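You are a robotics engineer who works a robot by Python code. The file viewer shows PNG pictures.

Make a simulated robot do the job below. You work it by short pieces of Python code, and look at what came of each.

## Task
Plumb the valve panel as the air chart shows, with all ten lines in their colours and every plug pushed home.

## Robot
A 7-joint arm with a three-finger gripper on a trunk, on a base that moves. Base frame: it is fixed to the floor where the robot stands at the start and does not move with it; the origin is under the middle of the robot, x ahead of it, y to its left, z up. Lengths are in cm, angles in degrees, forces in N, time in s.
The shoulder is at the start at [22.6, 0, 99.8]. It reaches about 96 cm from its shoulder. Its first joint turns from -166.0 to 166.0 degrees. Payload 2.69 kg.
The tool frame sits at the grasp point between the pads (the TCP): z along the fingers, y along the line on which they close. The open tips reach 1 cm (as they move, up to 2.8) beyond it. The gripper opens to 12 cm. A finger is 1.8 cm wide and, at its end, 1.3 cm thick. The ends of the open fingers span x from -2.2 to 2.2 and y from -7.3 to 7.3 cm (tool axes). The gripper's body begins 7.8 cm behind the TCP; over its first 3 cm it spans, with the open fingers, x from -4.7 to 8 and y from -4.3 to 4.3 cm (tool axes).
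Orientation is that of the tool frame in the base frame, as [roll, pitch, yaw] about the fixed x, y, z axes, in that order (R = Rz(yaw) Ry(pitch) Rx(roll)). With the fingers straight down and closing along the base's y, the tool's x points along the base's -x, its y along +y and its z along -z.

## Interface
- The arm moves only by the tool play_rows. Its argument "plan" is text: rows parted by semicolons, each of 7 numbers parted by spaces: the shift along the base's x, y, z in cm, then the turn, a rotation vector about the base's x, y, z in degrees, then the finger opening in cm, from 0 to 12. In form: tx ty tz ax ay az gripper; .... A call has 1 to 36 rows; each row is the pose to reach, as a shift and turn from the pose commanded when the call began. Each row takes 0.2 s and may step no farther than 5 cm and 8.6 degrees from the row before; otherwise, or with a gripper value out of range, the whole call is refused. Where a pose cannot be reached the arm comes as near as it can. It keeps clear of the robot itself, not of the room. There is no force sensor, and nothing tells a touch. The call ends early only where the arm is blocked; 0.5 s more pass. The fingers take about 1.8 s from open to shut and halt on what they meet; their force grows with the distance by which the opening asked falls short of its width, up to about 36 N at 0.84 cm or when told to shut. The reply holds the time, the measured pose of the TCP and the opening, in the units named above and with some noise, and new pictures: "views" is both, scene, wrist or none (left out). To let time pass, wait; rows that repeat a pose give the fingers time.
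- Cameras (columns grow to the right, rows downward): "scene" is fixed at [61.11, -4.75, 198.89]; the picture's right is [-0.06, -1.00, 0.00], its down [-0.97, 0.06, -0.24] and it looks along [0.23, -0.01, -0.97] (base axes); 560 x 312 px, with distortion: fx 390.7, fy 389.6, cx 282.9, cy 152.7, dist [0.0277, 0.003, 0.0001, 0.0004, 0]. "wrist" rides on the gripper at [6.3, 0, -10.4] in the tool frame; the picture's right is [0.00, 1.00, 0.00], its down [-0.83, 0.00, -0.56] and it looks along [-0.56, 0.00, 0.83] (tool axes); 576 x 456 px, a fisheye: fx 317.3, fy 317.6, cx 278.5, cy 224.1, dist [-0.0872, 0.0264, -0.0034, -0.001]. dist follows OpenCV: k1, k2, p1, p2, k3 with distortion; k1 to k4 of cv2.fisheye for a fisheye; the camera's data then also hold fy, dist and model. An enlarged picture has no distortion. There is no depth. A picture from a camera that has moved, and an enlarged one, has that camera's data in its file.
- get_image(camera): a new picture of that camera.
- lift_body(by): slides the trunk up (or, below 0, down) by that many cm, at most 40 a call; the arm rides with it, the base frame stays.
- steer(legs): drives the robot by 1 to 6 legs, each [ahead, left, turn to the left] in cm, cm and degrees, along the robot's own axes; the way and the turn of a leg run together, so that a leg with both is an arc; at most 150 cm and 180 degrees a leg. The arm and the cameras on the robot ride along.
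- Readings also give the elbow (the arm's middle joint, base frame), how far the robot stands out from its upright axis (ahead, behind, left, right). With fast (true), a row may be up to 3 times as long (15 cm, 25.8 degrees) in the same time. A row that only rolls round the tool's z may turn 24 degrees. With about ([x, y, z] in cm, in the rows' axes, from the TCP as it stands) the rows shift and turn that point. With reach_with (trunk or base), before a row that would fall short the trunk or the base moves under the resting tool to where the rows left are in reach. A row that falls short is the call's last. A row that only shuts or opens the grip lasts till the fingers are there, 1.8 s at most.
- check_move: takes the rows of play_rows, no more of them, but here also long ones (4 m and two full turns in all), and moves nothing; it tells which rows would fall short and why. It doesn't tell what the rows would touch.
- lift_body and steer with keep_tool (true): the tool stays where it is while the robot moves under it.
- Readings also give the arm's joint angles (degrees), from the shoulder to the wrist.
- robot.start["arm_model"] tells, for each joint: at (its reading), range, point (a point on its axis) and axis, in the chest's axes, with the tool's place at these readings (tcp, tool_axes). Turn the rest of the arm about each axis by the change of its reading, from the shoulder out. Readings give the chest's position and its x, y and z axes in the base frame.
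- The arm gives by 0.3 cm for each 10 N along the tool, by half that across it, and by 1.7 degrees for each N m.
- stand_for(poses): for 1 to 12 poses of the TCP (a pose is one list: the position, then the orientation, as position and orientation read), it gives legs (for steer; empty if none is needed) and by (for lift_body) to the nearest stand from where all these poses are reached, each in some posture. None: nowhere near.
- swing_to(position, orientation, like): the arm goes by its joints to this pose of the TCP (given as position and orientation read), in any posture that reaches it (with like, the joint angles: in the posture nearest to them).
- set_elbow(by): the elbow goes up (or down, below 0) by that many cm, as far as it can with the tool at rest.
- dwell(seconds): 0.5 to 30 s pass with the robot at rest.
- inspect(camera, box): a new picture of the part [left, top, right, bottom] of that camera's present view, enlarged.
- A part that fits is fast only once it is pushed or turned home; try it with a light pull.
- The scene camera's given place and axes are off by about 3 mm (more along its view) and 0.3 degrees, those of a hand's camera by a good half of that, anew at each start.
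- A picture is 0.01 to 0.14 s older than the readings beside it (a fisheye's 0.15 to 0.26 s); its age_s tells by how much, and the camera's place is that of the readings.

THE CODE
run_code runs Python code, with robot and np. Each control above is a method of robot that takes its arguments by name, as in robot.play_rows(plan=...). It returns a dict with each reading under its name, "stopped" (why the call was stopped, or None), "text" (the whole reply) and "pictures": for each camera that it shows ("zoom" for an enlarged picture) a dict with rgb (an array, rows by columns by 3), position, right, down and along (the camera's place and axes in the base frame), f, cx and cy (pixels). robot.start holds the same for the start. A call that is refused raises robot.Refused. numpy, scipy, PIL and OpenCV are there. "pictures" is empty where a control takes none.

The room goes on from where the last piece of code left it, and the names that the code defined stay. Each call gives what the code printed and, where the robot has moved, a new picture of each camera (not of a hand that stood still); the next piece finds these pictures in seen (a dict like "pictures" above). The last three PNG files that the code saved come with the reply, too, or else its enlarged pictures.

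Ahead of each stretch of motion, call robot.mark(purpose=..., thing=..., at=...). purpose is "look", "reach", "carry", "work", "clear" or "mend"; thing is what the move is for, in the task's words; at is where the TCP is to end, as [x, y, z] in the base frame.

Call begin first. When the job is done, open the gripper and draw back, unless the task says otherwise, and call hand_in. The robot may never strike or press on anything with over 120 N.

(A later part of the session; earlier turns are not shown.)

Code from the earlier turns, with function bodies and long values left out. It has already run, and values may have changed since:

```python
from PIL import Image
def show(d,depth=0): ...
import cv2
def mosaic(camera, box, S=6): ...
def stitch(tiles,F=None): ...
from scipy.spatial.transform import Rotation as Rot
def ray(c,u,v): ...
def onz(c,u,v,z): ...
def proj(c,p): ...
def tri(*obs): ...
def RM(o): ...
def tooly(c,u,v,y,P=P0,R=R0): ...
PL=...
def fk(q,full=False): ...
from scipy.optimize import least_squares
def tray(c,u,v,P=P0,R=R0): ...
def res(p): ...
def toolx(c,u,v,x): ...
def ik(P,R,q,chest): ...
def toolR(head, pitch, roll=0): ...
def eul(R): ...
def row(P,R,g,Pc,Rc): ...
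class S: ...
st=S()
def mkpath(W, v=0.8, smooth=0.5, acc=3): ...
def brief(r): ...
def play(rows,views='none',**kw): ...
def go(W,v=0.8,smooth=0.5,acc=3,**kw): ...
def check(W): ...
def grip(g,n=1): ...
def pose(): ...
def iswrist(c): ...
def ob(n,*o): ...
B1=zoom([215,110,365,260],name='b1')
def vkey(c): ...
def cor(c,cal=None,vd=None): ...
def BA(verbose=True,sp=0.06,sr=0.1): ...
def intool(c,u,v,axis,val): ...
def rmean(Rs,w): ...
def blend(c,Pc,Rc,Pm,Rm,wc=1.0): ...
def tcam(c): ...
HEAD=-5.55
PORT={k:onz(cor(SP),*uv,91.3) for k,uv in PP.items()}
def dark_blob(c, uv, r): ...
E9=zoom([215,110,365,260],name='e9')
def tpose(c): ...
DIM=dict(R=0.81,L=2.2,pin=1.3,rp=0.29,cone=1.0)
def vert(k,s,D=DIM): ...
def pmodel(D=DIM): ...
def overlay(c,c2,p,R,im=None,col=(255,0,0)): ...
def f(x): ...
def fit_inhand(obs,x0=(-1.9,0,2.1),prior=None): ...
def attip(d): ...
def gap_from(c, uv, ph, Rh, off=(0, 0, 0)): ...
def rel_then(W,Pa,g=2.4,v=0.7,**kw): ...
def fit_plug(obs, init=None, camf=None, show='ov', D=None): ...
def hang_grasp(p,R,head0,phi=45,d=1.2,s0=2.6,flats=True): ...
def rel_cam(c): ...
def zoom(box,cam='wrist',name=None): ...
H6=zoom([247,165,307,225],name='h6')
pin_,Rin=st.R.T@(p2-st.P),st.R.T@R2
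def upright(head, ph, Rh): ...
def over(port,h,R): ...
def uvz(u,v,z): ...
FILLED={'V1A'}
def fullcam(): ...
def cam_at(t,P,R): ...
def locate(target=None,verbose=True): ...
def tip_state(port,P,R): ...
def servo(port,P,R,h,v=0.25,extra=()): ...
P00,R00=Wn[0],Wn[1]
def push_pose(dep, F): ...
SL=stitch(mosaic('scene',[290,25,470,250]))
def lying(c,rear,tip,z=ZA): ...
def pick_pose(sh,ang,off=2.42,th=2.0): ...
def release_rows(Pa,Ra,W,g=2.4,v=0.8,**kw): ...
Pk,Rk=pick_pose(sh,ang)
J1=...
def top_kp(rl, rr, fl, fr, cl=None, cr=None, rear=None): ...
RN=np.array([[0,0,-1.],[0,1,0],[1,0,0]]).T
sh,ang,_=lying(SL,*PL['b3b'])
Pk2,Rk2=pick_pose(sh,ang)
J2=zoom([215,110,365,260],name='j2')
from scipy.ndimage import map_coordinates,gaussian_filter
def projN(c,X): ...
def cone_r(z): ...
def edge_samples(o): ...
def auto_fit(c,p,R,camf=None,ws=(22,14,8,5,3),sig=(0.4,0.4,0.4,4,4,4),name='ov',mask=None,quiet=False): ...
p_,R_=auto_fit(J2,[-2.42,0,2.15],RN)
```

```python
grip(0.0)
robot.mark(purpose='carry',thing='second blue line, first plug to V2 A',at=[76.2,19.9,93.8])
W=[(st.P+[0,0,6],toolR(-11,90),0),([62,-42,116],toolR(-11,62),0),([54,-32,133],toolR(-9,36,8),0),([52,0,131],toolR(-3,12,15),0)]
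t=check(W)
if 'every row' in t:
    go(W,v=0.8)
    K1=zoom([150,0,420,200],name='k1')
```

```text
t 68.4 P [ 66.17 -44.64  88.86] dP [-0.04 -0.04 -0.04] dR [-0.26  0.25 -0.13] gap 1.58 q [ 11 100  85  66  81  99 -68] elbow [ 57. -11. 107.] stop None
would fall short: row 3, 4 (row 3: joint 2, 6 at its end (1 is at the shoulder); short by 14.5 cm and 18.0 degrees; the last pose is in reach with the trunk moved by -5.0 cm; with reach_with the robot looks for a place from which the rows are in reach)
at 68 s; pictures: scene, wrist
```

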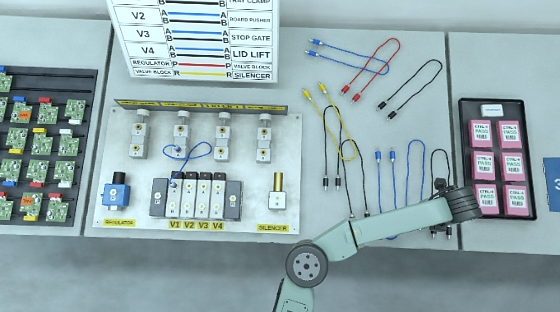

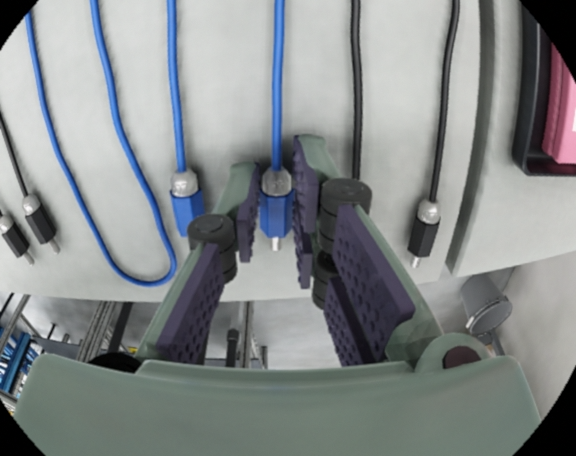

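```python
def ok(W,quiet=True):
    t=robot.check_move(plan=';'.join(row(*w,st.P,st.R) for w in W))['text']
    if not quiet: print(t)
    return 'every row' in t
def okpath(W,v=0.8,smooth=0.5,quiet=True):
    rows=mkpath(W,v,smooth);k=int(np.ceil(len(rows)/35));return ok(rows[k-1::k]+[rows[-1]],quiet)
for hd,pt in((-25,36),(-35,36),(-35,25),(-45,30)):
    W=[(st.P+[0,0,6],toolR(-11,90),0),([62,-42,116],toolR((hd-11)/2,56),0),([54,-32,133],toolR(hd,pt,8),0),([52,0,131],toolR(-3,12,15),0)]
    print(hd,pt,okpath(W,quiet=False))
```

```text
would fall short: row 14, 15, 16, 17, 24 (row 14: joint 2, 6 at its end (1 is at the shoulder); short by 3.5 cm and 4.0 degrees; the last pose is in reach with the trunk moved by -5.0 cm; with reach_with the robot looks for a place from which the rows are in reach)
-25 36 False
would fall short: row 24 (row 24: the arm would meet the robot's body; short by 0.4 cm and 0.0 degrees; the last pose is in reach with the trunk moved by -5.0 cm; with reach_with the robot looks for a place from which the rows are in reach)
-35 36 False
would fall short: row 24, 25 (row 24: the arm would meet the robot's body; short by 0.4 cm and 0.0 degrees; the last pose is in reach with the trunk moved by -5.0 cm; with reach_with the robot looks for a place from which the rows are in reach)
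-35 25 False
would fall short: row 24 (row 24: the arm would meet the robot's body; short by 0.4 cm and 0.0 degrees; the last pose is in reach with the trunk moved by -5.0 cm; with reach_with the robot looks for a place from which the rows are in reach)
-45 30 False
at 68 s; pictures: scene, wrist
```

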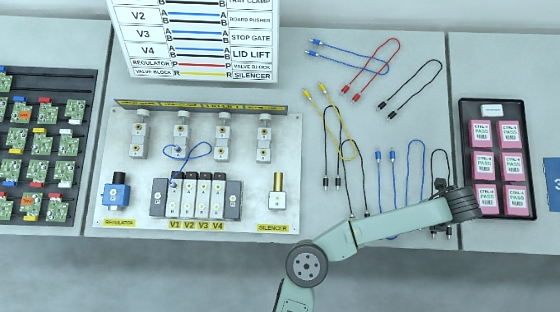

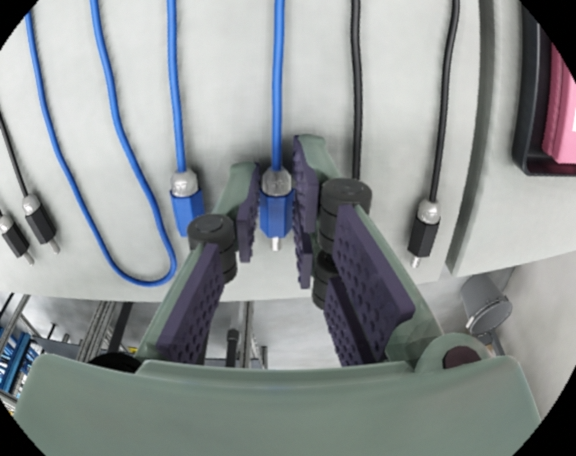

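```python
ph,Rh=np.array([-2.42,0.0,2.15]),Rot.from_euler('y',1.5,degrees=True).as_matrix()@RN
Ri=upright(HEAD,ph,Rh);print(eul(Ri),Ri[:,2]*57.3)
done=False
for x,y,hd in ((54,3,-12),(55,4,-15),(55,6,-20)):
    W=[(st.P+[0,0,6],toolR(-11,90),0),([62,-42,116],toolR(-23,56),0),([54,-31,133],toolR(-35,34,8),0),([x,y,132],toolR(hd,14,15),0)]
    Wb=[([x+2,y,119],toolR(hd,20,20),0),([68,4,107],toolR(-8,14,30),0),([74,14,101],toolR(-5,8,15),0),(over('V2A',2,Ri),Ri,0)]
    if okpath(W,quiet=False) and okpath(W+Wb,quiet=False):
        go(W,v=0.8);K1=zoom([130,0,430,200],name='k1');break
```

```text
[180.   -88.5   -5.55] [57.01 -5.54 -1.5 ]
every row is in reach
would fall short: row 15 (row 15: joint 4 at its end (1 is at the shoulder); short by 7.7 cm and 4.0 degrees; another posture of the arm reaches the last pose; with reach_with the robot looks for a place from which the rows are in reach)
every row is in reach
would fall short: row 15 (row 15: joint 4 at its end (1 is at the shoulder); short by 1.9 cm and 2.0 degrees; another posture of the arm reaches the last pose; with reach_with the robot looks for a place from which the rows are in reach)
every row is in reach
every row is in reach
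t 73.8 P [ 54.89   6.02 131.86] dP [-0.11  0.02 -0.14] dR [ 0.04 -0.11  0.23] gap 1.58 q [-68  95   8 122  87  96 -22] elbow [ 36.  33. 107.] stop None
at 75 s; pictures: scene, wrist, k1.png
```

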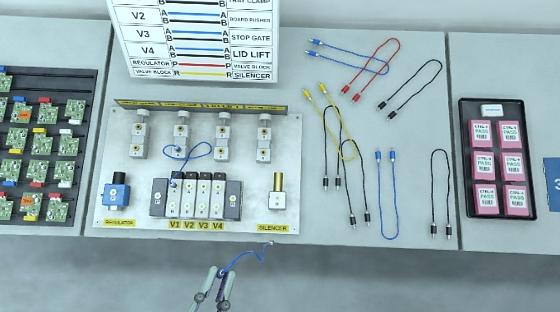

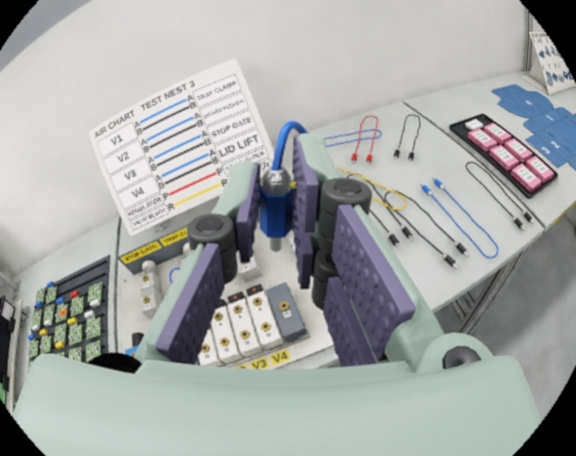

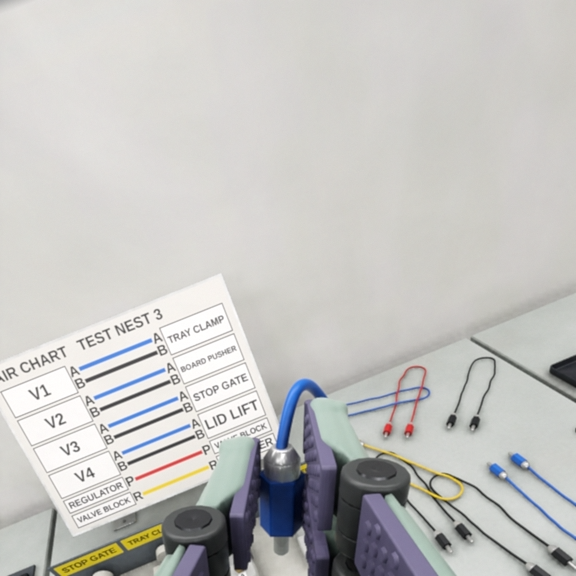

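```python
K2=zoom([200,215,300,290],cam='scene',name='k2');K3=zoom([80,55,280,240],name='k3');K4=zoom([215,110,365,260],name='k4')
print(K2['f'],K2['cx'],K2['cy'])
```

```text
1629.4 416.8 -260.2
at 78 s; pictures: k2.png, k3.png, k4.png
```

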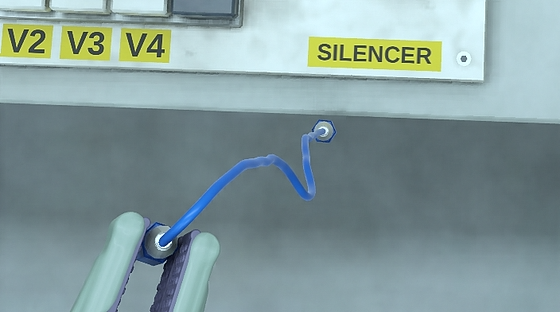

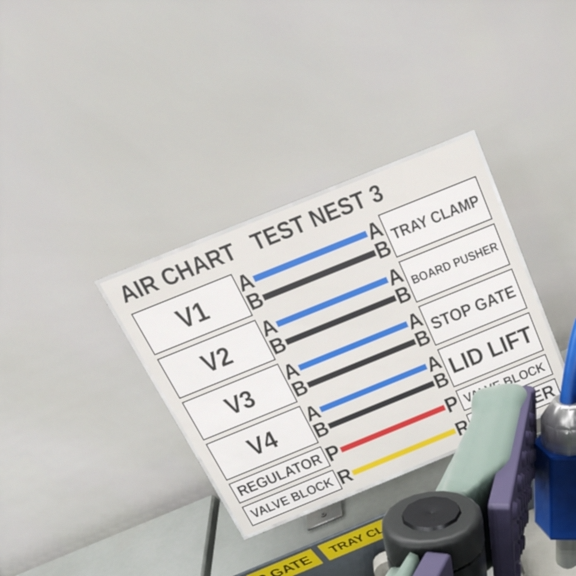

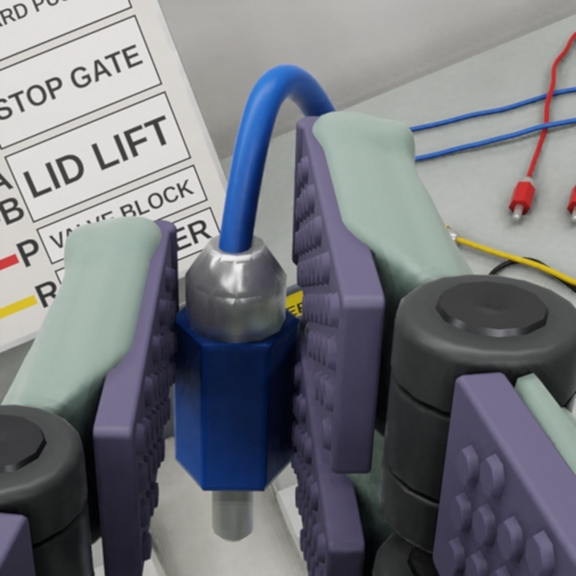

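```python
ph,Rh=auto_fit(K4,ph,Rh,name=None)
ph,Rh=fit_plug([(K4,top_kp((202,341),(266,342),(202,490),(263,491),(175,314),(299,314),(236,246)))],(ph,Rh),camf=tcam,show=None)
Rh=rmean([Rh,Rot.from_euler('y',1.5,degrees=True).as_matrix()@RN],[1,1])
Ri=upright(HEAD,ph,Rh)
Wb=[([54.5,7,122],toolR(-24,22,18),0),([68,4,107],toolR(-10,14,30),0),([74,14,101],toolR(-5,8,15),0),(over('V2A',1.6,Ri),Ri,0)]
if okpath(Wb,0.65,quiet=False):
    go(Wb,v=0.65)
    Pt,Rt=locate('V2A');tip_state('V2A',Pt,Rt)
    L1=zoom([215,110,365,290],name='l1');L2=zoom([160,160,220,200],cam='scene',name='l2')
```

```text
fit [-2.56  0.01  2.26] axis [57.3   0.12  0.42] n 106 inl 106 med 0.46
shoulder [-2.56  0.02  2.25] +- [0.04 0.01 0.05] axis [57.29  0.23  0.88] +-0.9 res [-0.2 -0.   0.5  0.3  1.4 -1.  -0.1 -0.6 -1.1  1.2 -1.   3.8  0.5 -3.6]
every row is in reach
t 82.9 P [76.03 20.09 96.81] dP [-0.06  0.14 -0.04] dR [-0.04 -0.04  0.15] gap 1.58 q [-80  29  50 129 132  53   7] elbow [28. 19. 70.] stop None
holes {'SGB': 0.01, 'SGA': 0.01, 'TCB': 0.01, 'LLB': 0.01, 'LLA': 0.01, 'BPB': 0.02, 'BPA': 0.01, 'P': 0.02, 'V2A': 0.0, 'R': 0.01} 
 true-cmd [-0.02  0.11 -0.03] [ 0.05  0.09 -0.03]
tip-port [-0.03  0.11  1.57] axis [ 0.09 -0.05]
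at 93 s; pictures: scene, wrist, l1.png, l2.png
```

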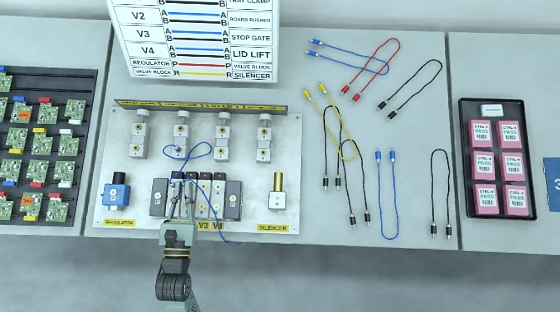

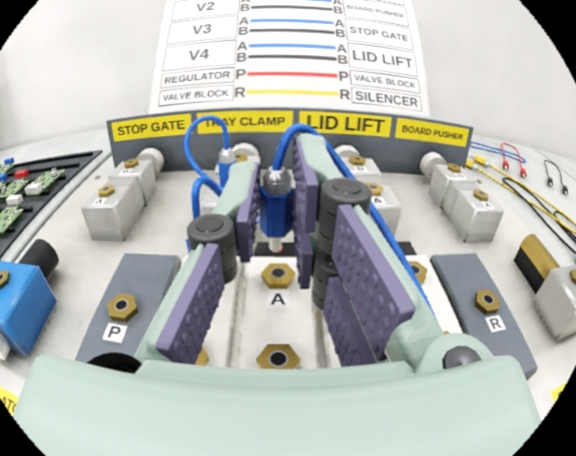

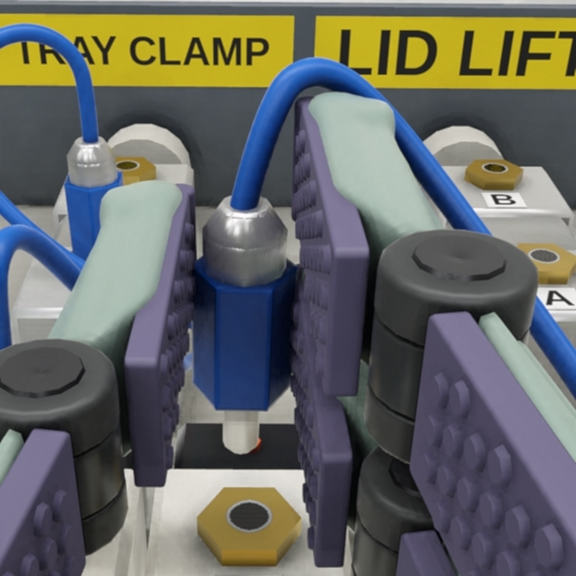

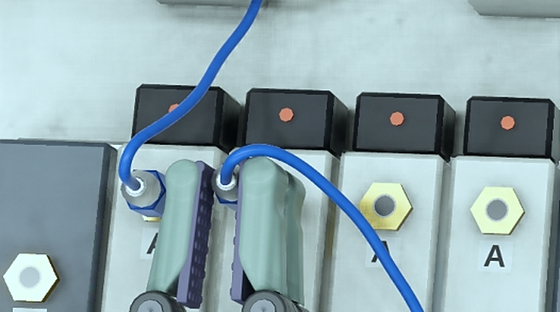

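```python
def depth_check(cw,uvw,cs,uvs,P,R):
    t=cam_at(tcam(cw),P,R);pr,e=tri((t,*uvw),(cor(cs),*uvs));a=R.T@(pr-P);b=ph+Rh@[0,0,3.2];print('rear by both',a,e,'by wrist fit',b);return a-b
dd=depth_check(L1,(246,206),L2,(225,185),Pt,Rt)
ph=ph+0.6*dd*[1,0,1]
tip_state('V2A',Pt,Rt)
def insert(port,P,R,F=42,pre=0.4):
    global P00,R00
    W=servo(port,P,R,pre,extra=(0.0,));P00,R00=W[1][0],W[1][1]
    robot.mark(purpose='work',thing='push the plug home in '+port,at=[float(x) for x in P00-[0,0,1.33]])
    rows=mkpath([W[0]],v=0.12,acc=1)
    rows+=[push_pose(0,0),push_pose(0.35,2),push_pose(0.65,12),push_pose(0.9,22),push_pose(1.15,32),push_pose(1.35,F),push_pose(1.35,F)]
    return play(rows)
insert('V2A',Pt,Rt)
M1=zoom([235,195,320,290],name='m1');print(st.last['chest axes'][0])
```

```text
rear by both [0.77 0.04 1.89] [0.01, 0.01] by wrist fit [0.64 0.03 2.23]
tip-port [-0.23  0.13  1.65] axis [ 0.09 -0.05]
t 96.1 P [76.1  19.84 93.72] dP [-0.22  0.02  0.5 ] dR [ 0.01 -1.27  0.35] gap 1.58 q [-82  24  52 128 131  52  12] elbow [28. 16. 68.] stop None
[1.0, 0.0, 0.0011]
at 97 s; pictures: scene, wrist, m1.png
```

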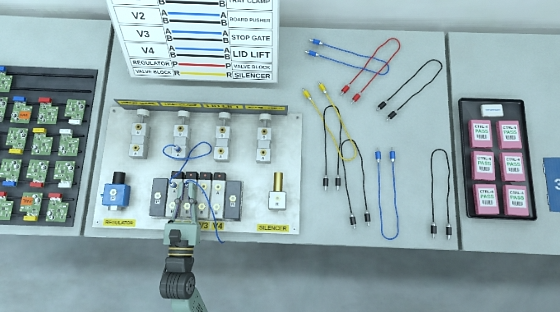

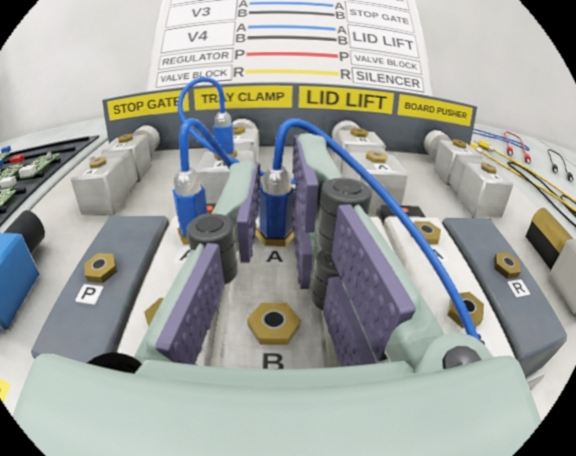

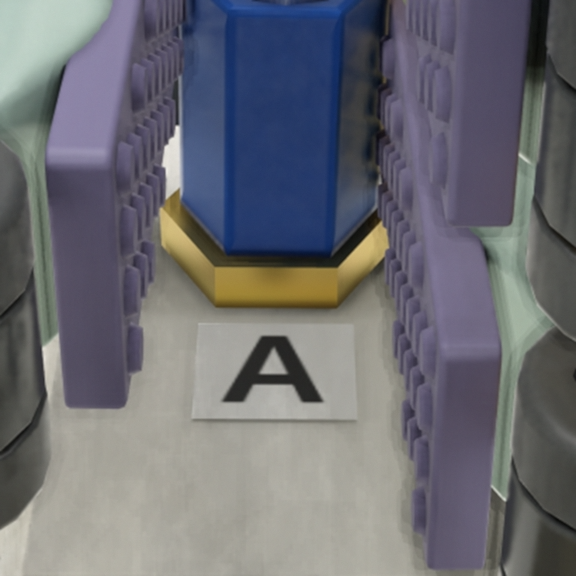

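```python
play([push_pose(1.38,50),push_pose(1.38,50)])
M2=zoom([235,195,320,290],name='m2');print(st.last['chest axes'][0])
FILLED.add('V2A')
Pt,Rt=locate();tip_state('V2A',Pt,Rt)
print('shoulder in tool if seated',Rt.T@(PORT['V2A']-Pt))
M3=zoom([165,165,255,255],cam='scene',name='m3');print(M3['f'],M3['cx'],M3['cy'])
```

```text
t 97.1 P [76.1  19.84 93.71] dP [-0.22  0.02  0.64] dR [ 0.03 -1.66  0.25] gap 1.58 q [-82  25  52 128 132  52  11] elbow [28. 17. 68.] stop None
[1.0, 0.0, 0.0013]
holes {'P': 0.02, 'V2B': 0.02, 'V4B': 0.02, 'R': 0.02} 
 true-cmd [-0.11  0.05  0.71] [ 0.1  -1.12  0.12]
tip-port [-0.11 -0.04 -1.42] axis [ 0.6  -0.28]
shoulder in tool if seated [-2.4  -0.03  2.14]
1353.1 531.7 -42.7
at 97 s; pictures: scene, wrist, m2.png, m3.png
```

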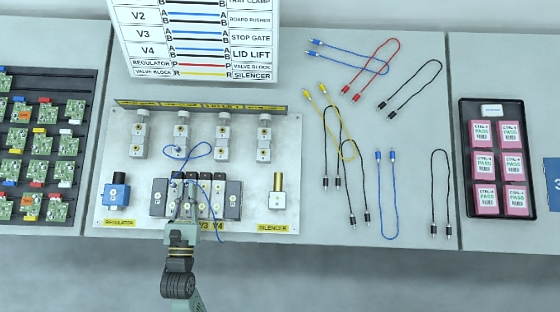

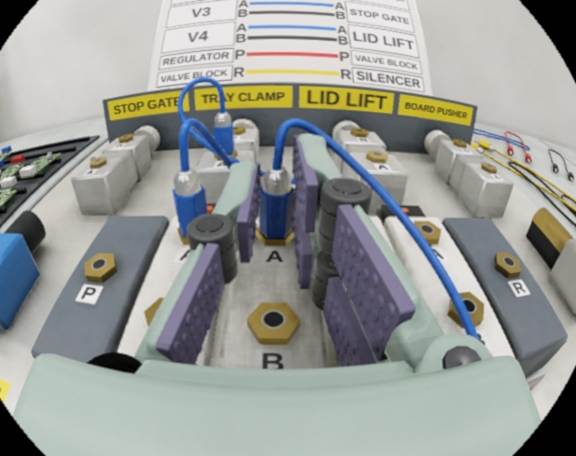

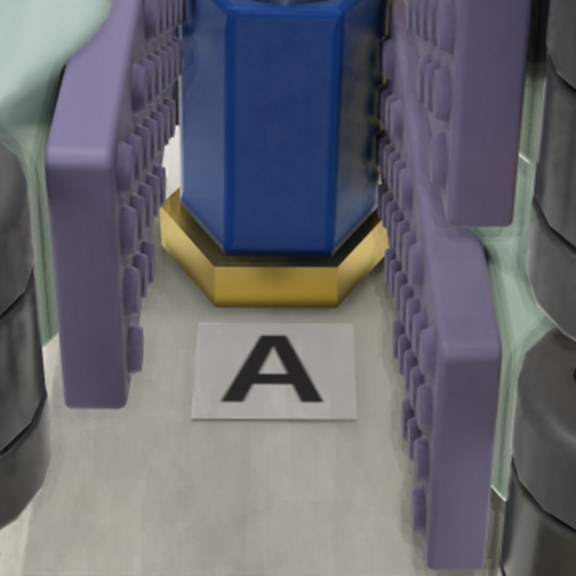

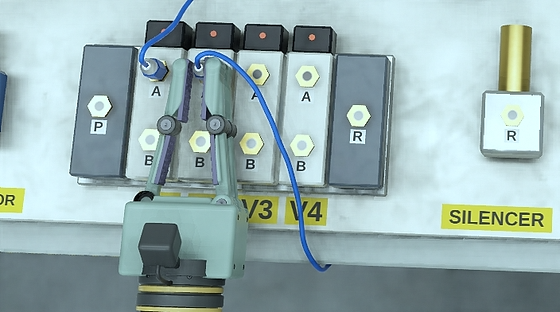

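```python
def play_marked(rows,n,m1,m2):
    robot.mark(**m1);play(rows[:n]);robot.mark(**m2);return play(rows[n:])
def to_hanging(cross,zexp,name,hds=(-25,-32,-40,-48),dep=1.38):
    Pa,Ra,_=push_pose(dep,0);y=cross[1]
    exp=np.array([cross[0]+1.2,y,zexp])
    for hd in hds:
        h=np.array([np.cos(np.radians(hd)),np.sin(np.radians(hd)),0]);Rl=toolR(hd,45)
        look=exp+[0,0,3.7+3]-h*(1.1+5.5)
        back=Pa-3*Ra[:,2]+[0,0,0.8]
        ym=(Pa[1]+look[1])/2
        W=[(back,Ra,3.0),([cross[0]-0.5,max(Pa[1],ym),98],toolR(hd/2,12),3.4),([cross[0]-5.5,max(ym,look[1]+2),90],toolR(hd,30),3.4),(look+[-0.8,0.8,9],Rl,3.4),(look,Rl,3.4)]
        if ok(W+[(exp+[0,0,3.7]-h*1.1,Rl,3)]): break
    else: print('no way');return None
    print('heading',hd)
    rows=release_rows(Pa,Ra,W,v=0.8)
    play_marked(rows,4,dict(purpose='clear',thing=name+', plug in the valve',at=[float(x) for x in back]),dict(purpose='reach',thing=name+', free plug',at=[float(x) for x in exp+[-1,0.5,3.7]]))
    return hd
cross=onz(cor(M3),328,268,86.3);print(cross)
hd=to_hanging(cross,61.5,'second blue line')
```

```text
[62.52 11.19 86.3 ]
heading -25
t 98.4 P [76.3  19.99 93.65] dP [-0.02  0.17 -0.17] dR [ 0.12 -0.23  0.35] gap 2.42 q [-82  25  52 128 132  51  12] elbow [27. 16. 69.] stop None
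t 102.5 P [57.81 13.9  68.06] dP [ 0.07 -0.08 -0.14] dR [-0.23 -0.33 -0.17] gap 3.39 q [-104  -12   53  137  142  113   57] elbow [27. -4. 65.] stop None
at 103 s; pictures: scene, wrist
```

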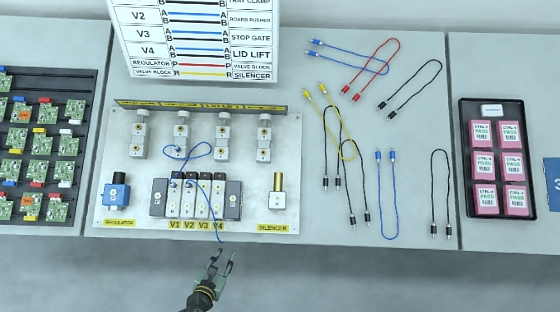

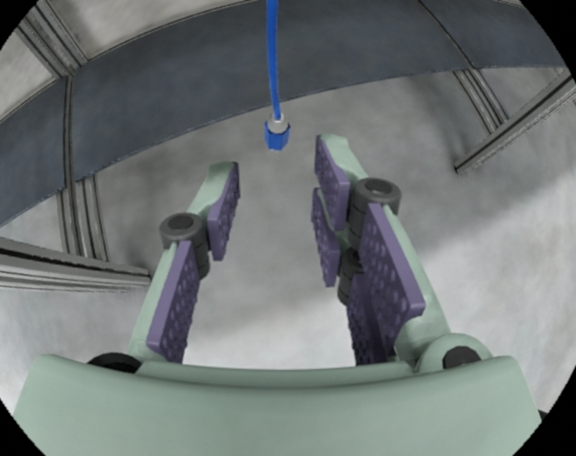

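```python
def zc(u,v,w=34,name='z'): return zoom([u-w,v-w,u+w,v+w],name=name)
N1=zc(277,132,name='n1')
```

```text
at 103 s; pictures: n1.png
```

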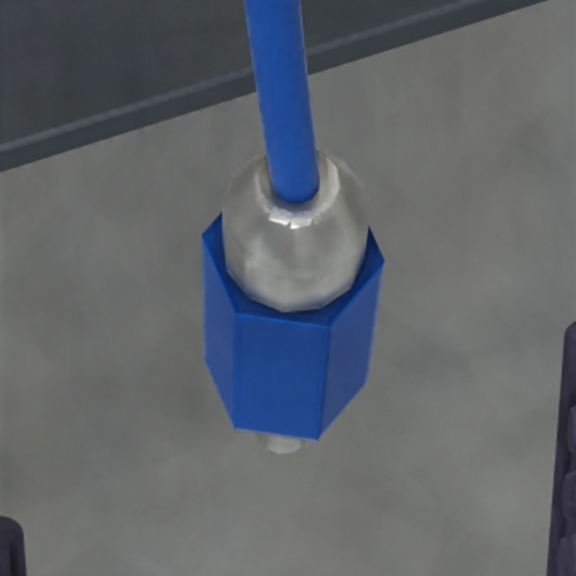

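```python
pd,Rd=fit_plug([(N1,[(0,1,202,236),(1,1,236,315),(2,1,329,326),(3,1,385,262),(0,0,205,361),(1,0,235,427),(2,0,319,439),(3,0,366,383),('rear',293,182)])],camf=rel_cam)
for h0 in (-55,0):
    Pg,Rg,fw=hang_grasp(pd,Rd,h0,s0=2.5);print(Pg,ok([(Pg-2.8*fw+[0,0,0.7],Rg,3),(Pg,Rg,3)],False))
```

```text
shoulder [63.61 11.26 60.77] +- [0.03 0.02 0.07] axis [ 0.45 -1.82 57.27] +-0.3 res [-0.3  0.2  0.2 -1.1 -1.5  0.2 -2.1 -1.4  0.1 -1.7  1.   2.7 -1.3  1.7  1.3 -1.8  2.6  1.1]
heading -62
every row is in reach
[63.12 12.14 64.44] True
heading -2
every row is in reach
[62.51 11.19 64.41] True
at 103 s; pictures: scene, wrist, ov.png
```

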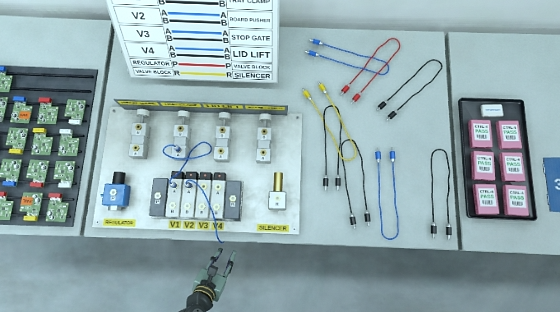

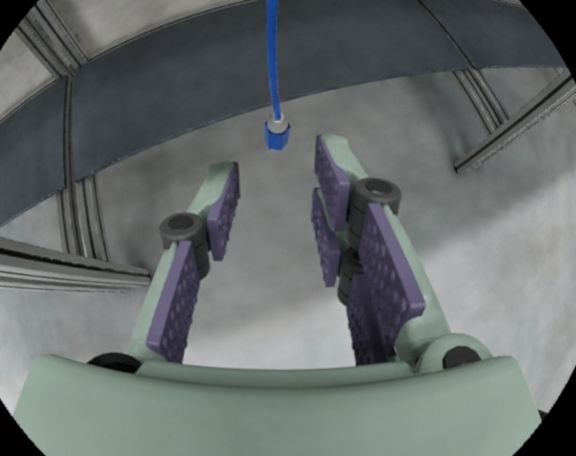

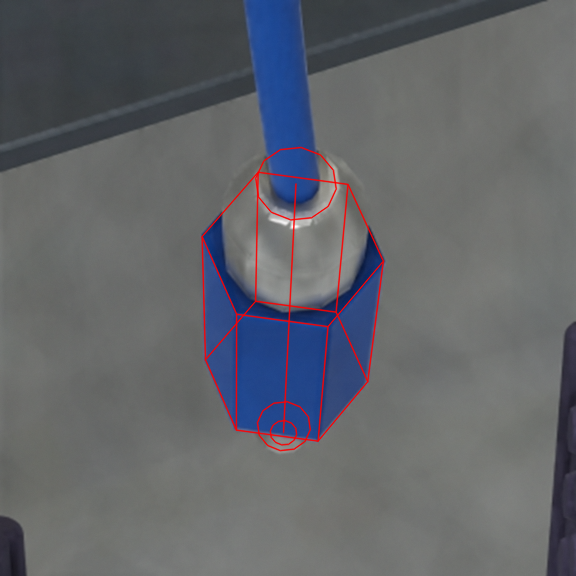

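```python
def take_hanging(pd,Rd,h0,s0=2.5,flats=True):
    global pin_,Rin
    Pg,Rg,fw=hang_grasp(pd,Rd,h0,s0=s0,flats=flats)
    rows=mkpath([(Pg-2.6*fw+[0,0,0.6],Rg,3.1),(Pg,Rg,2.8)],v=0.5,smooth=0.2,acc=2)
    play(rows+[(Pg,Rg,2.8),(Pg,Rg,0.0)])
    pin_,Rin=st.R.T@(pd-st.P),st.R.T@Rd
    return zoom([247,165,307,225],name='inhand')
N2=take_hanging(pd,Rd,0)
```

```text
heading -2
t 105.6 P [62.68 11.15 64.23] dP [ 0.17 -0.04 -0.18] dR [ 0.06  0.04 -0.01] gap 1.38 q [-54 -17  24 138 164  84  32] elbow [19. -7. 65.] stop None
at 106 s; pictures: scene, wrist, inhand.png
```

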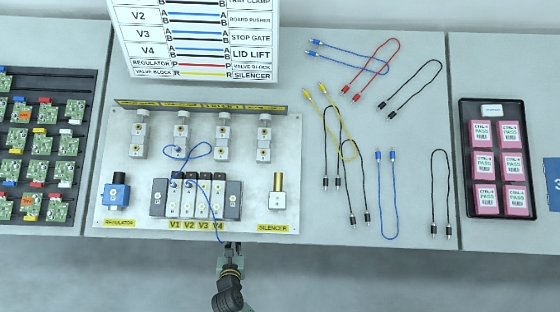

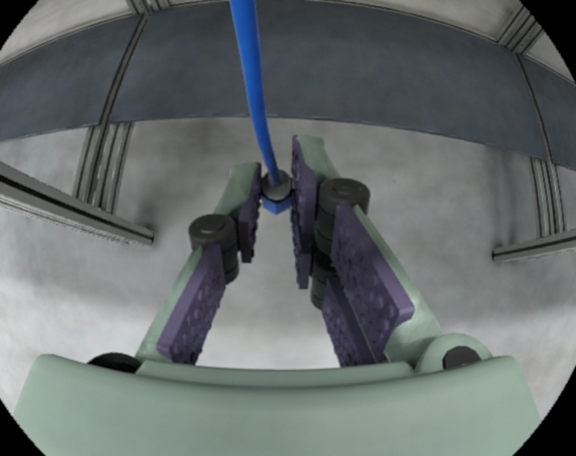

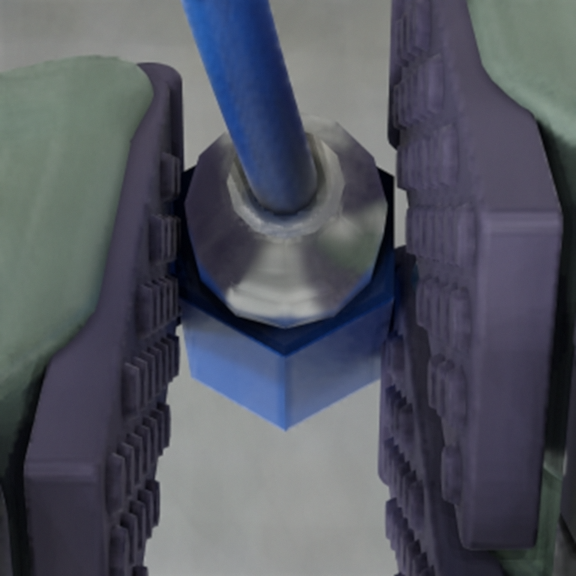

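```python
def grip45(ph,Rh):
    zp=Rh[:,2];s0=-ph[0]/zp[0];zc_=ph[2]+s0*zp[2];d=2.8-zc_
    print('s0 %.2f d %.2f  finger corner above shoulder %.2f'%(s0,d,s0-2.2*zp[0]-d*(-zp[2])))
ph,Rh=fit_plug([(N2,[(1,1,180,297),(2,1,285,354),(3,1,394,296),(4,1,395,175),(1,0,191,377),(2,0,286,431),(3,0,380,378),('rear',287,185)])],camf=tcam);grip45(ph,Rh)
def carry_hang(port,via,hds=(-26,-35,-45,-15),head=None,h=3.5,v=0.75,name=''):
    global Ri
    Ri=upright(HEAD if head is None else head,ph,Rh);y=st.P[1];xe=62.0+0.095*(y-5)
    for hd in hds:
      for dy in (4,8):
        W=[([xe-6,y+dy*0.7,st.P[2]+5],toolR(hd,45),0),([xe-6,y+dy+1.5,90],toolR(hd,40),0),([xe,y+dy+2,107],toolR(hd*0.7,45),0)]+[(uvz(*p),Ri,0) for p in via]+[(over(port,h,Ri),Ri,0)]
        if okpath(W,v,quiet=False):
            robot.mark(purpose='carry',thing=name+', plug to '+port,at=[float(x) for x in over(port,0,Ri)])
            go(W,v=v);return True
    return False
```

```text
shoulder [-1.56  0.02  3.36] +- [0.03 0.   0.04] axis [ 40.1    0.22 -40.93] +-0.3 res [-1.7 -1.8  1.5  2.2  0.9 -0.3 -1.1  1.2  1.5  0.4 -0.2 -0.7 -0.9 -0.2  0.1 -0.8]
s0 2.23 d 1.03  finger corner above shoulder -0.04
at 106 s; pictures: ov.png
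```

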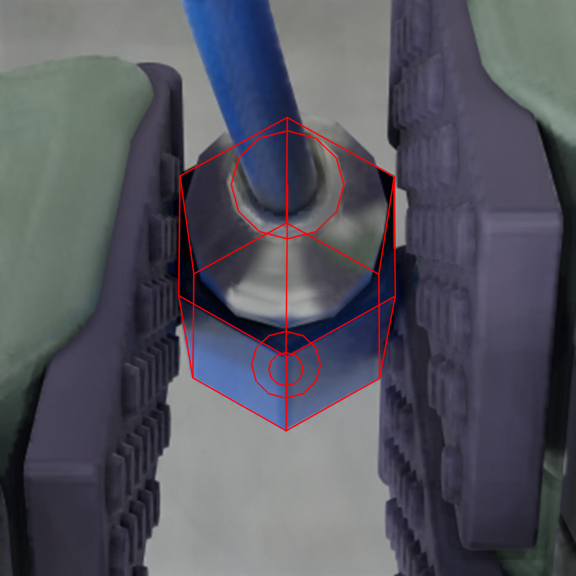

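```python
if carry_hang('BPA',[(2,-13,118),(13,-19.5,113),(13,-21,104)],name='second blue line'):
    Pt,Rt=locate('BPA');tip_state('BPA',Pt,Rt)
    O1=zoom([190,120,380,310],name='o1');O2=zoom([247,165,307,225],name='o2')
```

```text
would fall short: row 7 (row 7: joint 6 at its end (1 is at the shoulder); short by 1.9 cm and 0.0 degrees; another posture of the arm reaches the last pose; with reach_with the robot looks for a place from which the rows are in reach)
every row is in reach
t 112.7 P [85.42 -1.21 99.61] dP [ 0.05 -0.13 -0.06] dR [-0.06  0.02  0.04] gap 1.38 q [-51  90  65 105 116  83 -46] elbow [ 48.  26. 102.] stop None
holes {'TCB': 0.01, 'LLB': 0.02, 'LLA': 0.01, 'BPA': 0.0, 'V3A': 0.02} 
 true-cmd [0.24 0.1  0.14] [-0.06 -0.04 -0.1 ]
tip-port [0.24 0.09 3.64] axis [-0.04  0.06]
at 113 s; pictures: scene, wrist, o1.png, o2.png
```

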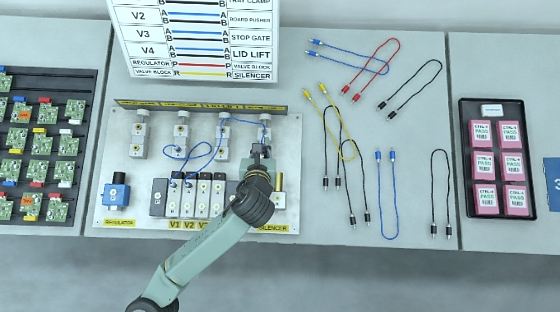

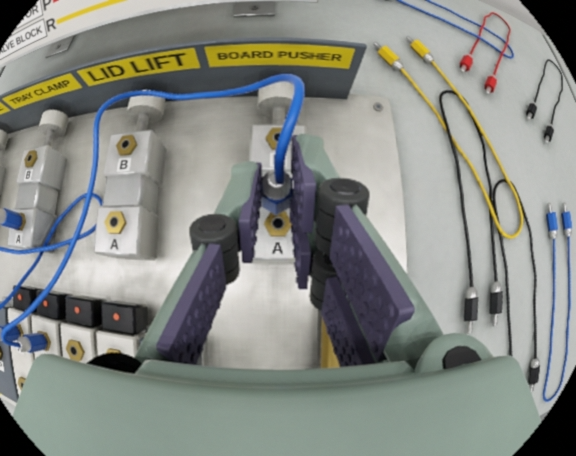

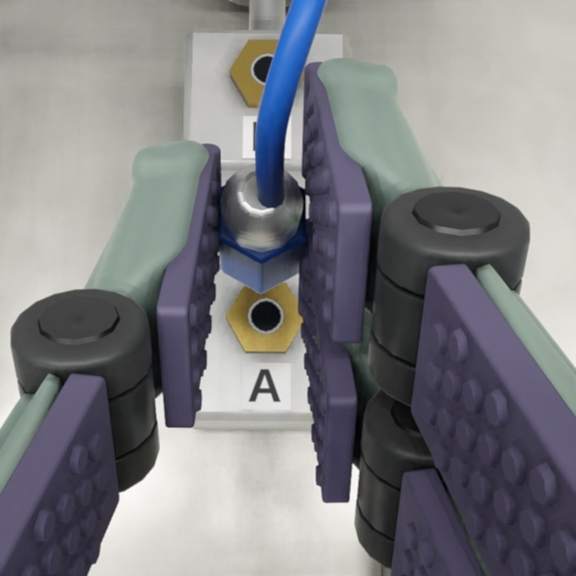

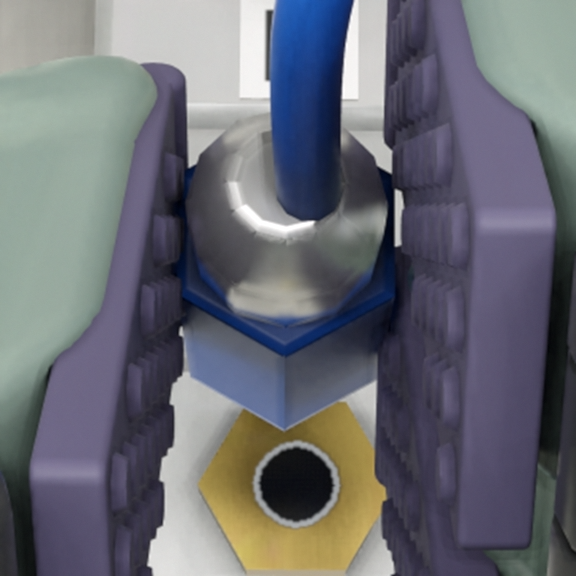

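```python
def insert(port,P,R,F=46,pre=0.45,dep=1.35):
    global P00,R00
    off=P-st.P
    W=servo(port,P,R,pre,extra=(0.0,));P00,R00=W[1][0],W[1][1]
    robot.mark(purpose='work',thing='push the plug home in '+port,at=[float(x) for x in P00-[0,0,1.33]])
    rows=mkpath([W[0]],v=0.2,acc=1)
    r=play(rows+[push_pose(0,0),push_pose(0.35,2),push_pose(0.65,12)])
    c=fullcam();Pm=(np.array(r['position'])+c['Pg'])/2
    d=(P00[2]+off[2])-Pm[2]
    print('depth by readings %.2f'%d)
    if d<0.33: print('NOT IN');return False
    play([push_pose(0.9,22),push_pose(1.15,32),push_pose(dep,F-4),push_pose(dep,F)])
    FILLED.add(port);return True
def seated(port):
    Pt,Rt=locate();tip_state(port,Pt,Rt);print('shoulder in tool if seated',Rt.T@(PORT[port]-Pt),'fit',ph)
if insert('BPA',Pt,Rt): seated('BPA')
O3=zoom([247,165,307,235],name='o3')
```

```text
t 114.5 P [85.19 -0.99 95.57] dP [-0.03  0.19  0.46] dR [-0.3  -1.01 -0.1 ] gap 1.38 q [-53  86  69 109 120  80 -48] elbow [47. 27. 99.] stop None
depth by readings 0.58
t 115.4 P [85.22 -1.04 95.01] dP [-0.25  0.16  1.37] dR [-0.23 -1.44 -0.26] gap 1.38 q [-52  86  69 109 121  80 -47] elbow [47. 26. 98.] stop None
holes {'LLB': 0.01, 'LLA': 0.0, 'BPB': 0.01} 
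 true-cmd [-0.14  0.11  1.29] [-0.12 -1.04 -0.15]
tip-port [-0.04 -0.02 -1.24] axis [-0.08 -0.  ]
shoulder in tool if seated [-1.6   0.    3.45] fit [-1.56  0.02  3.36]
at 115 s; pictures: scene, wrist, o3.png
```

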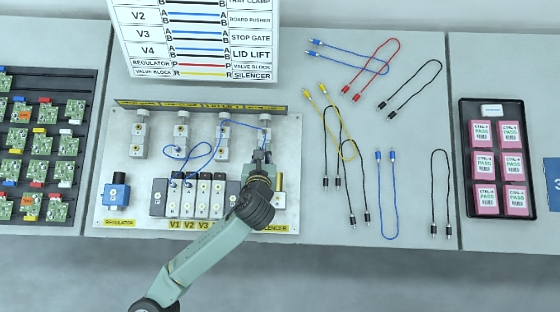

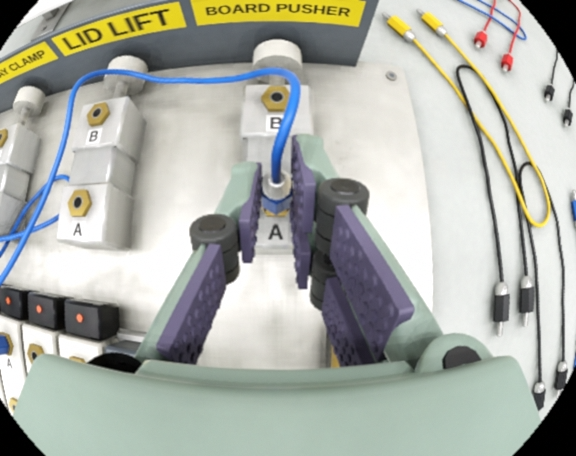

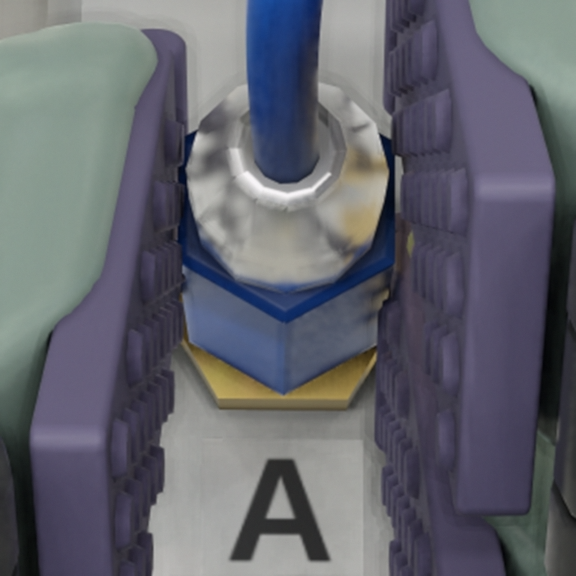

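```python
def leave45_to(W2,name,nxt,dep=1.27,v=0.85):
    Pa,Ra,_=push_pose(dep,0)
    W1=[(Pa-6*Ra[:,2],Ra,2.7),(Pa-9*Ra[:,2]+[0,-1,4],Ra,2.7)]
    rows=release_rows(Pa,Ra,W1+W2,v=v)
    k=int(np.ceil(len(rows)/35))
    if not ok(rows[k-1::k]+[rows[-1]],False): return False
    play_marked(rows,4,dict(purpose='clear',thing=name,at=[float(x) for x in W1[-1][0]]),dict(purpose='reach',thing=nxt,at=[float(x) for x in W2[-1][0]]))
    return True
sh,ang,_=lying(SL,*PL['b2a']);Pk,Rk=pick_pose(sh,ang,off=2.38);print(Pk)
W2=[([76,-22,105],toolR(-90,80),2.7),(Pk+[-2,1,9],toolR(-170,92),2.7),(Pk+[0,0,4],Rk,2.7),(Pk,Rk,2.7)]
if leave45_to(W2,'second blue line, plug in BOARD PUSHER A','third blue line, first plug',v=0.9):
    J3=zoom([215,110,365,260],name='j3')
```

```text
[ 83.28 -34.62  88.9 ]
every row is in reach
t 116.5 P [85.23 -1.2  94.55] dP [ 0.1  -0.03 -0.21] dR [-0.12  0.13 -0.03] gap 2.38 q [-52  86  69 109 120  81 -47] elbow [47. 26. 98.] stop None
t 123.2 P [ 83.23 -34.56  88.93] dP [-0.05  0.06  0.03] dR [-0.01 -0.2   0.04] gap 2.66 q [ 10  99  85  39  90  99 133] elbow [ 57. -10. 106.] stop None
at 123 s; pictures: scene, wrist, j3.png
```

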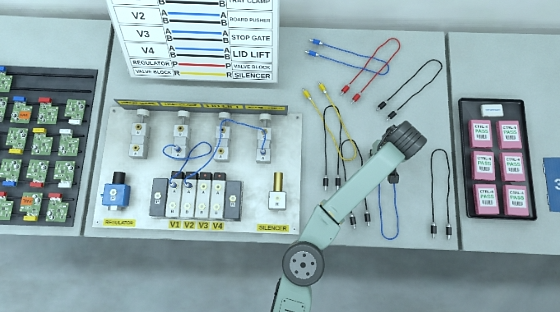

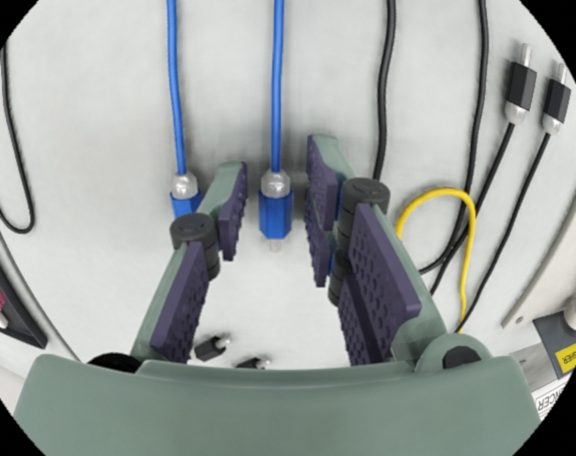

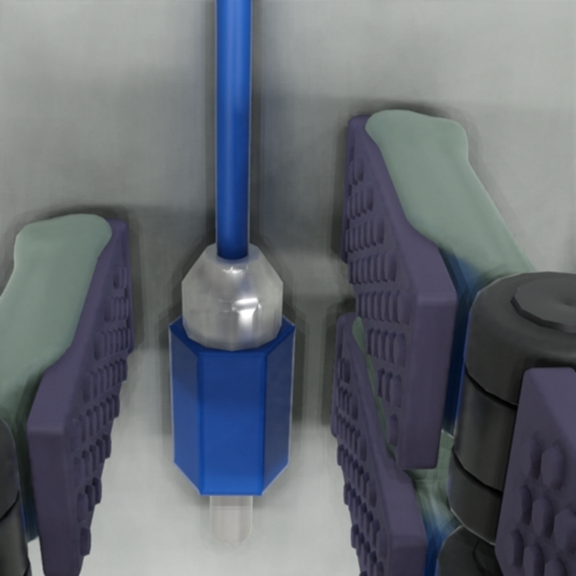

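```python
RH0=Rot.from_euler('y',1.3,degrees=True).as_matrix()@RN
def fit_side(c,p0=(-2.45,0,2.15),name='ov',zfix=2.15):
    p,R=auto_fit(c,p0,RH0,name=name)
    o=tcam(c)['position'];m=p+R@[0,0,1.1];zc_=m[2];k=(zfix-0.02-o[2])/(zc_-o[2]);k=k+(1-k)*0.0
    m2=o+(m-o)*k;R=rmean([R,RH0],[1,1]);p2=m2-R@[0,0,1.1];print('side fit',p2);return p2,R
def to_valve(port,lift,yc=None,v=0.75,name='',h=1.6,head=None):
    global Ri
    Ri=upright(HEAD if head is None else head,ph,Rh);y=PORT[port][1];yc=y-15.5 if yc is None else yc
    for dx,hd,pt in((0,-22,22),(0,-30,26),(0,-36,30),(1,-42,32),(1,-50,32)):
        xe=62.0+0.095*(yc-5)
        W=lift+[([xe-9+dx,yc+1,131],toolR(hd,pt+4,15),0),([xe-8+dx,yc+2,121],toolR(hd,pt,18),0),([xe+6,yc,107],toolR(hd/2.2,14,30),0),(over(port,6,Ri)+[-2,-6,0],toolR(HEAD if head is None else head,8,15),0),(over(port,h,Ri),Ri,0)]
        if okpath(W,v,quiet=False):
            robot.mark(purpose='carry',thing=name+', first plug to '+port,at=[float(x) for x in over(port,0,Ri)])
            go(W,v=v);return True
    return False
grip(0.0)
J4=zoom([215,110,365,260]);ph,Rh=fit_side(J4)
lift=[(st.P+[-0.5,0,6],toolR(177,90),0),([74,-36,107],toolR(-120,80),0),([62,-37,123],toolR(-65,52),0),([53,-33,133],toolR(-38,32,8),0)]
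if to_valve('V3A',lift,name='third blue line'):
    L1=zoom([215,110,365,290],name='l1');L2=zoom([165,150,255,255],cam='scene',name='l2')
```

```text
t 124.1 P [ 83.16 -34.52  88.78] dP [-0.12  0.1  -0.12] dR [0.1  0.09 0.14] gap 1.59 q [ 10  99  85  39  90  99 133] elbow [ 57. -10. 106.] stop None
fit [-2.66  0.01  2.26] axis [57.3   0.01  0.36] n 105 inl 101 med 0.52
side fit [-2.58  0.01  2.14]
would fall short: row 22, 23 (row 22: joint 4 at its end (1 is at the shoulder); short by 6.2 cm and 6.0 degrees; another posture of the arm reaches the last pose; with reach_with the robot looks for a place from which the rows are in reach)
would fall short: row 22, 23 (row 22: joint 4 at its end (1 is at the shoulder); short by 2.1 cm and 2.0 degrees; another posture of the arm reaches the last pose; with reach_with the robot looks for a place from which the rows are in reach)
every row is in reach
t 129.9 P [ 55.55 -34.1  130.02] dP [ 0.14 -0.06 -0.3 ] dR [0.06 0.14 0.14] gap 1.59 q [-14 121  39  97  92  99 -44] elbow [ 52.   5. 121.] stop None
t 135.9 P [75.62 16.06 96.86] dP [-0.2   0.12 -0.01] dR [0.09 0.02 0.35] gap 1.59 q [-81  29  56 134 140  54  -1] elbow [28. 19. 70.] stop None
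at 138 s; pictures: scene, wrist, ov.png, l1.png, l2.png
```

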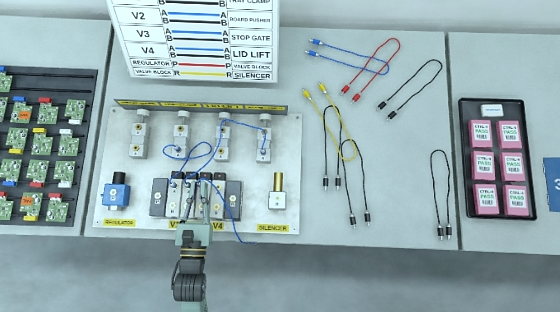

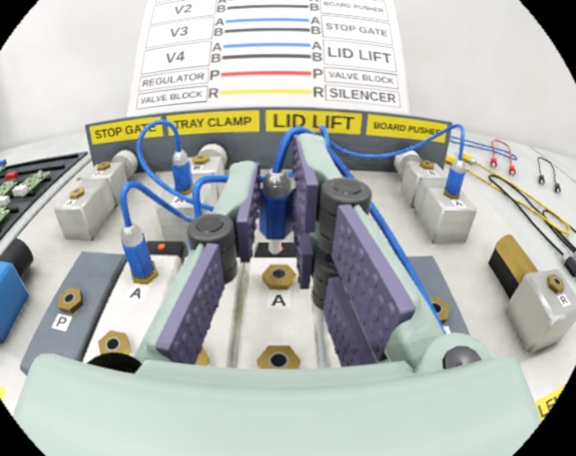

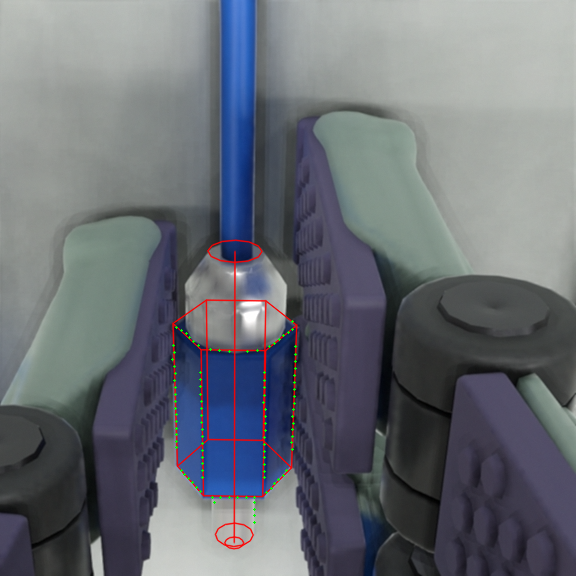

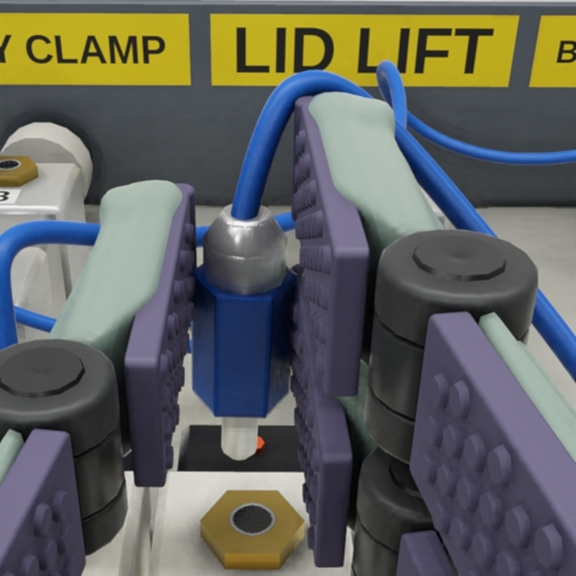

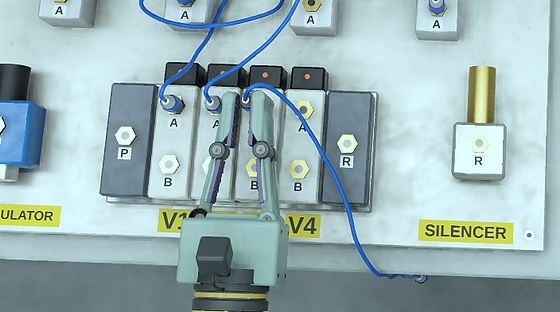

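```python
ph,Rh=fit_side(L1,ph,name=None)
Pt,Rt=locate('V3A');tip_state('V3A',Pt,Rt)
if insert('V3A',Pt,Rt):
    M1=zoom([235,195,320,290],name='m1');M3=zoom([165,165,275,255],cam='scene',name='m3')
    M4=zoom([425,150,485,210],name='m4');M5=zoom([150,130,210,190],name='m5')
```

```text
fit [-2.59 -0.    2.16] axis [57.29  0.34 -0.84] n 106 inl 103 med 0.39
side fit [-2.59 -0.    2.15]
holes {'SGB': 0.01, 'SGA': 0.02, 'TCB': 0.01, 'BPB': 0.03, 'P': 0.02, 'V3A': 0.0, 'V1B': 0.02, 'R': 0.02} 
 true-cmd [-0.08  0.15  0.01] [0.16 0.17 0.22]
tip-port [-0.06  0.18  1.6 ] axis [-0.44 -0.28]
t 143.1 P [75.83 15.83 94.58] dP [-0.05  0.07  0.13] dR [ 0.2  -0.49 -0.25] gap 1.59 q [-84  25  58 133 139  52   4] elbow [27. 17. 68.] stop None
depth by readings 0.70
t 145.0 P [75.77 15.88 93.87] dP [-0.12  0.12  0.63] dR [-0.01 -1.78  0.15] gap 1.59 q [-84  24  60 133 139  51   5] elbow [27. 16. 68.] stop None
at 145 s; pictures: scene, wrist, m3.png, m4.png, m5.png
```

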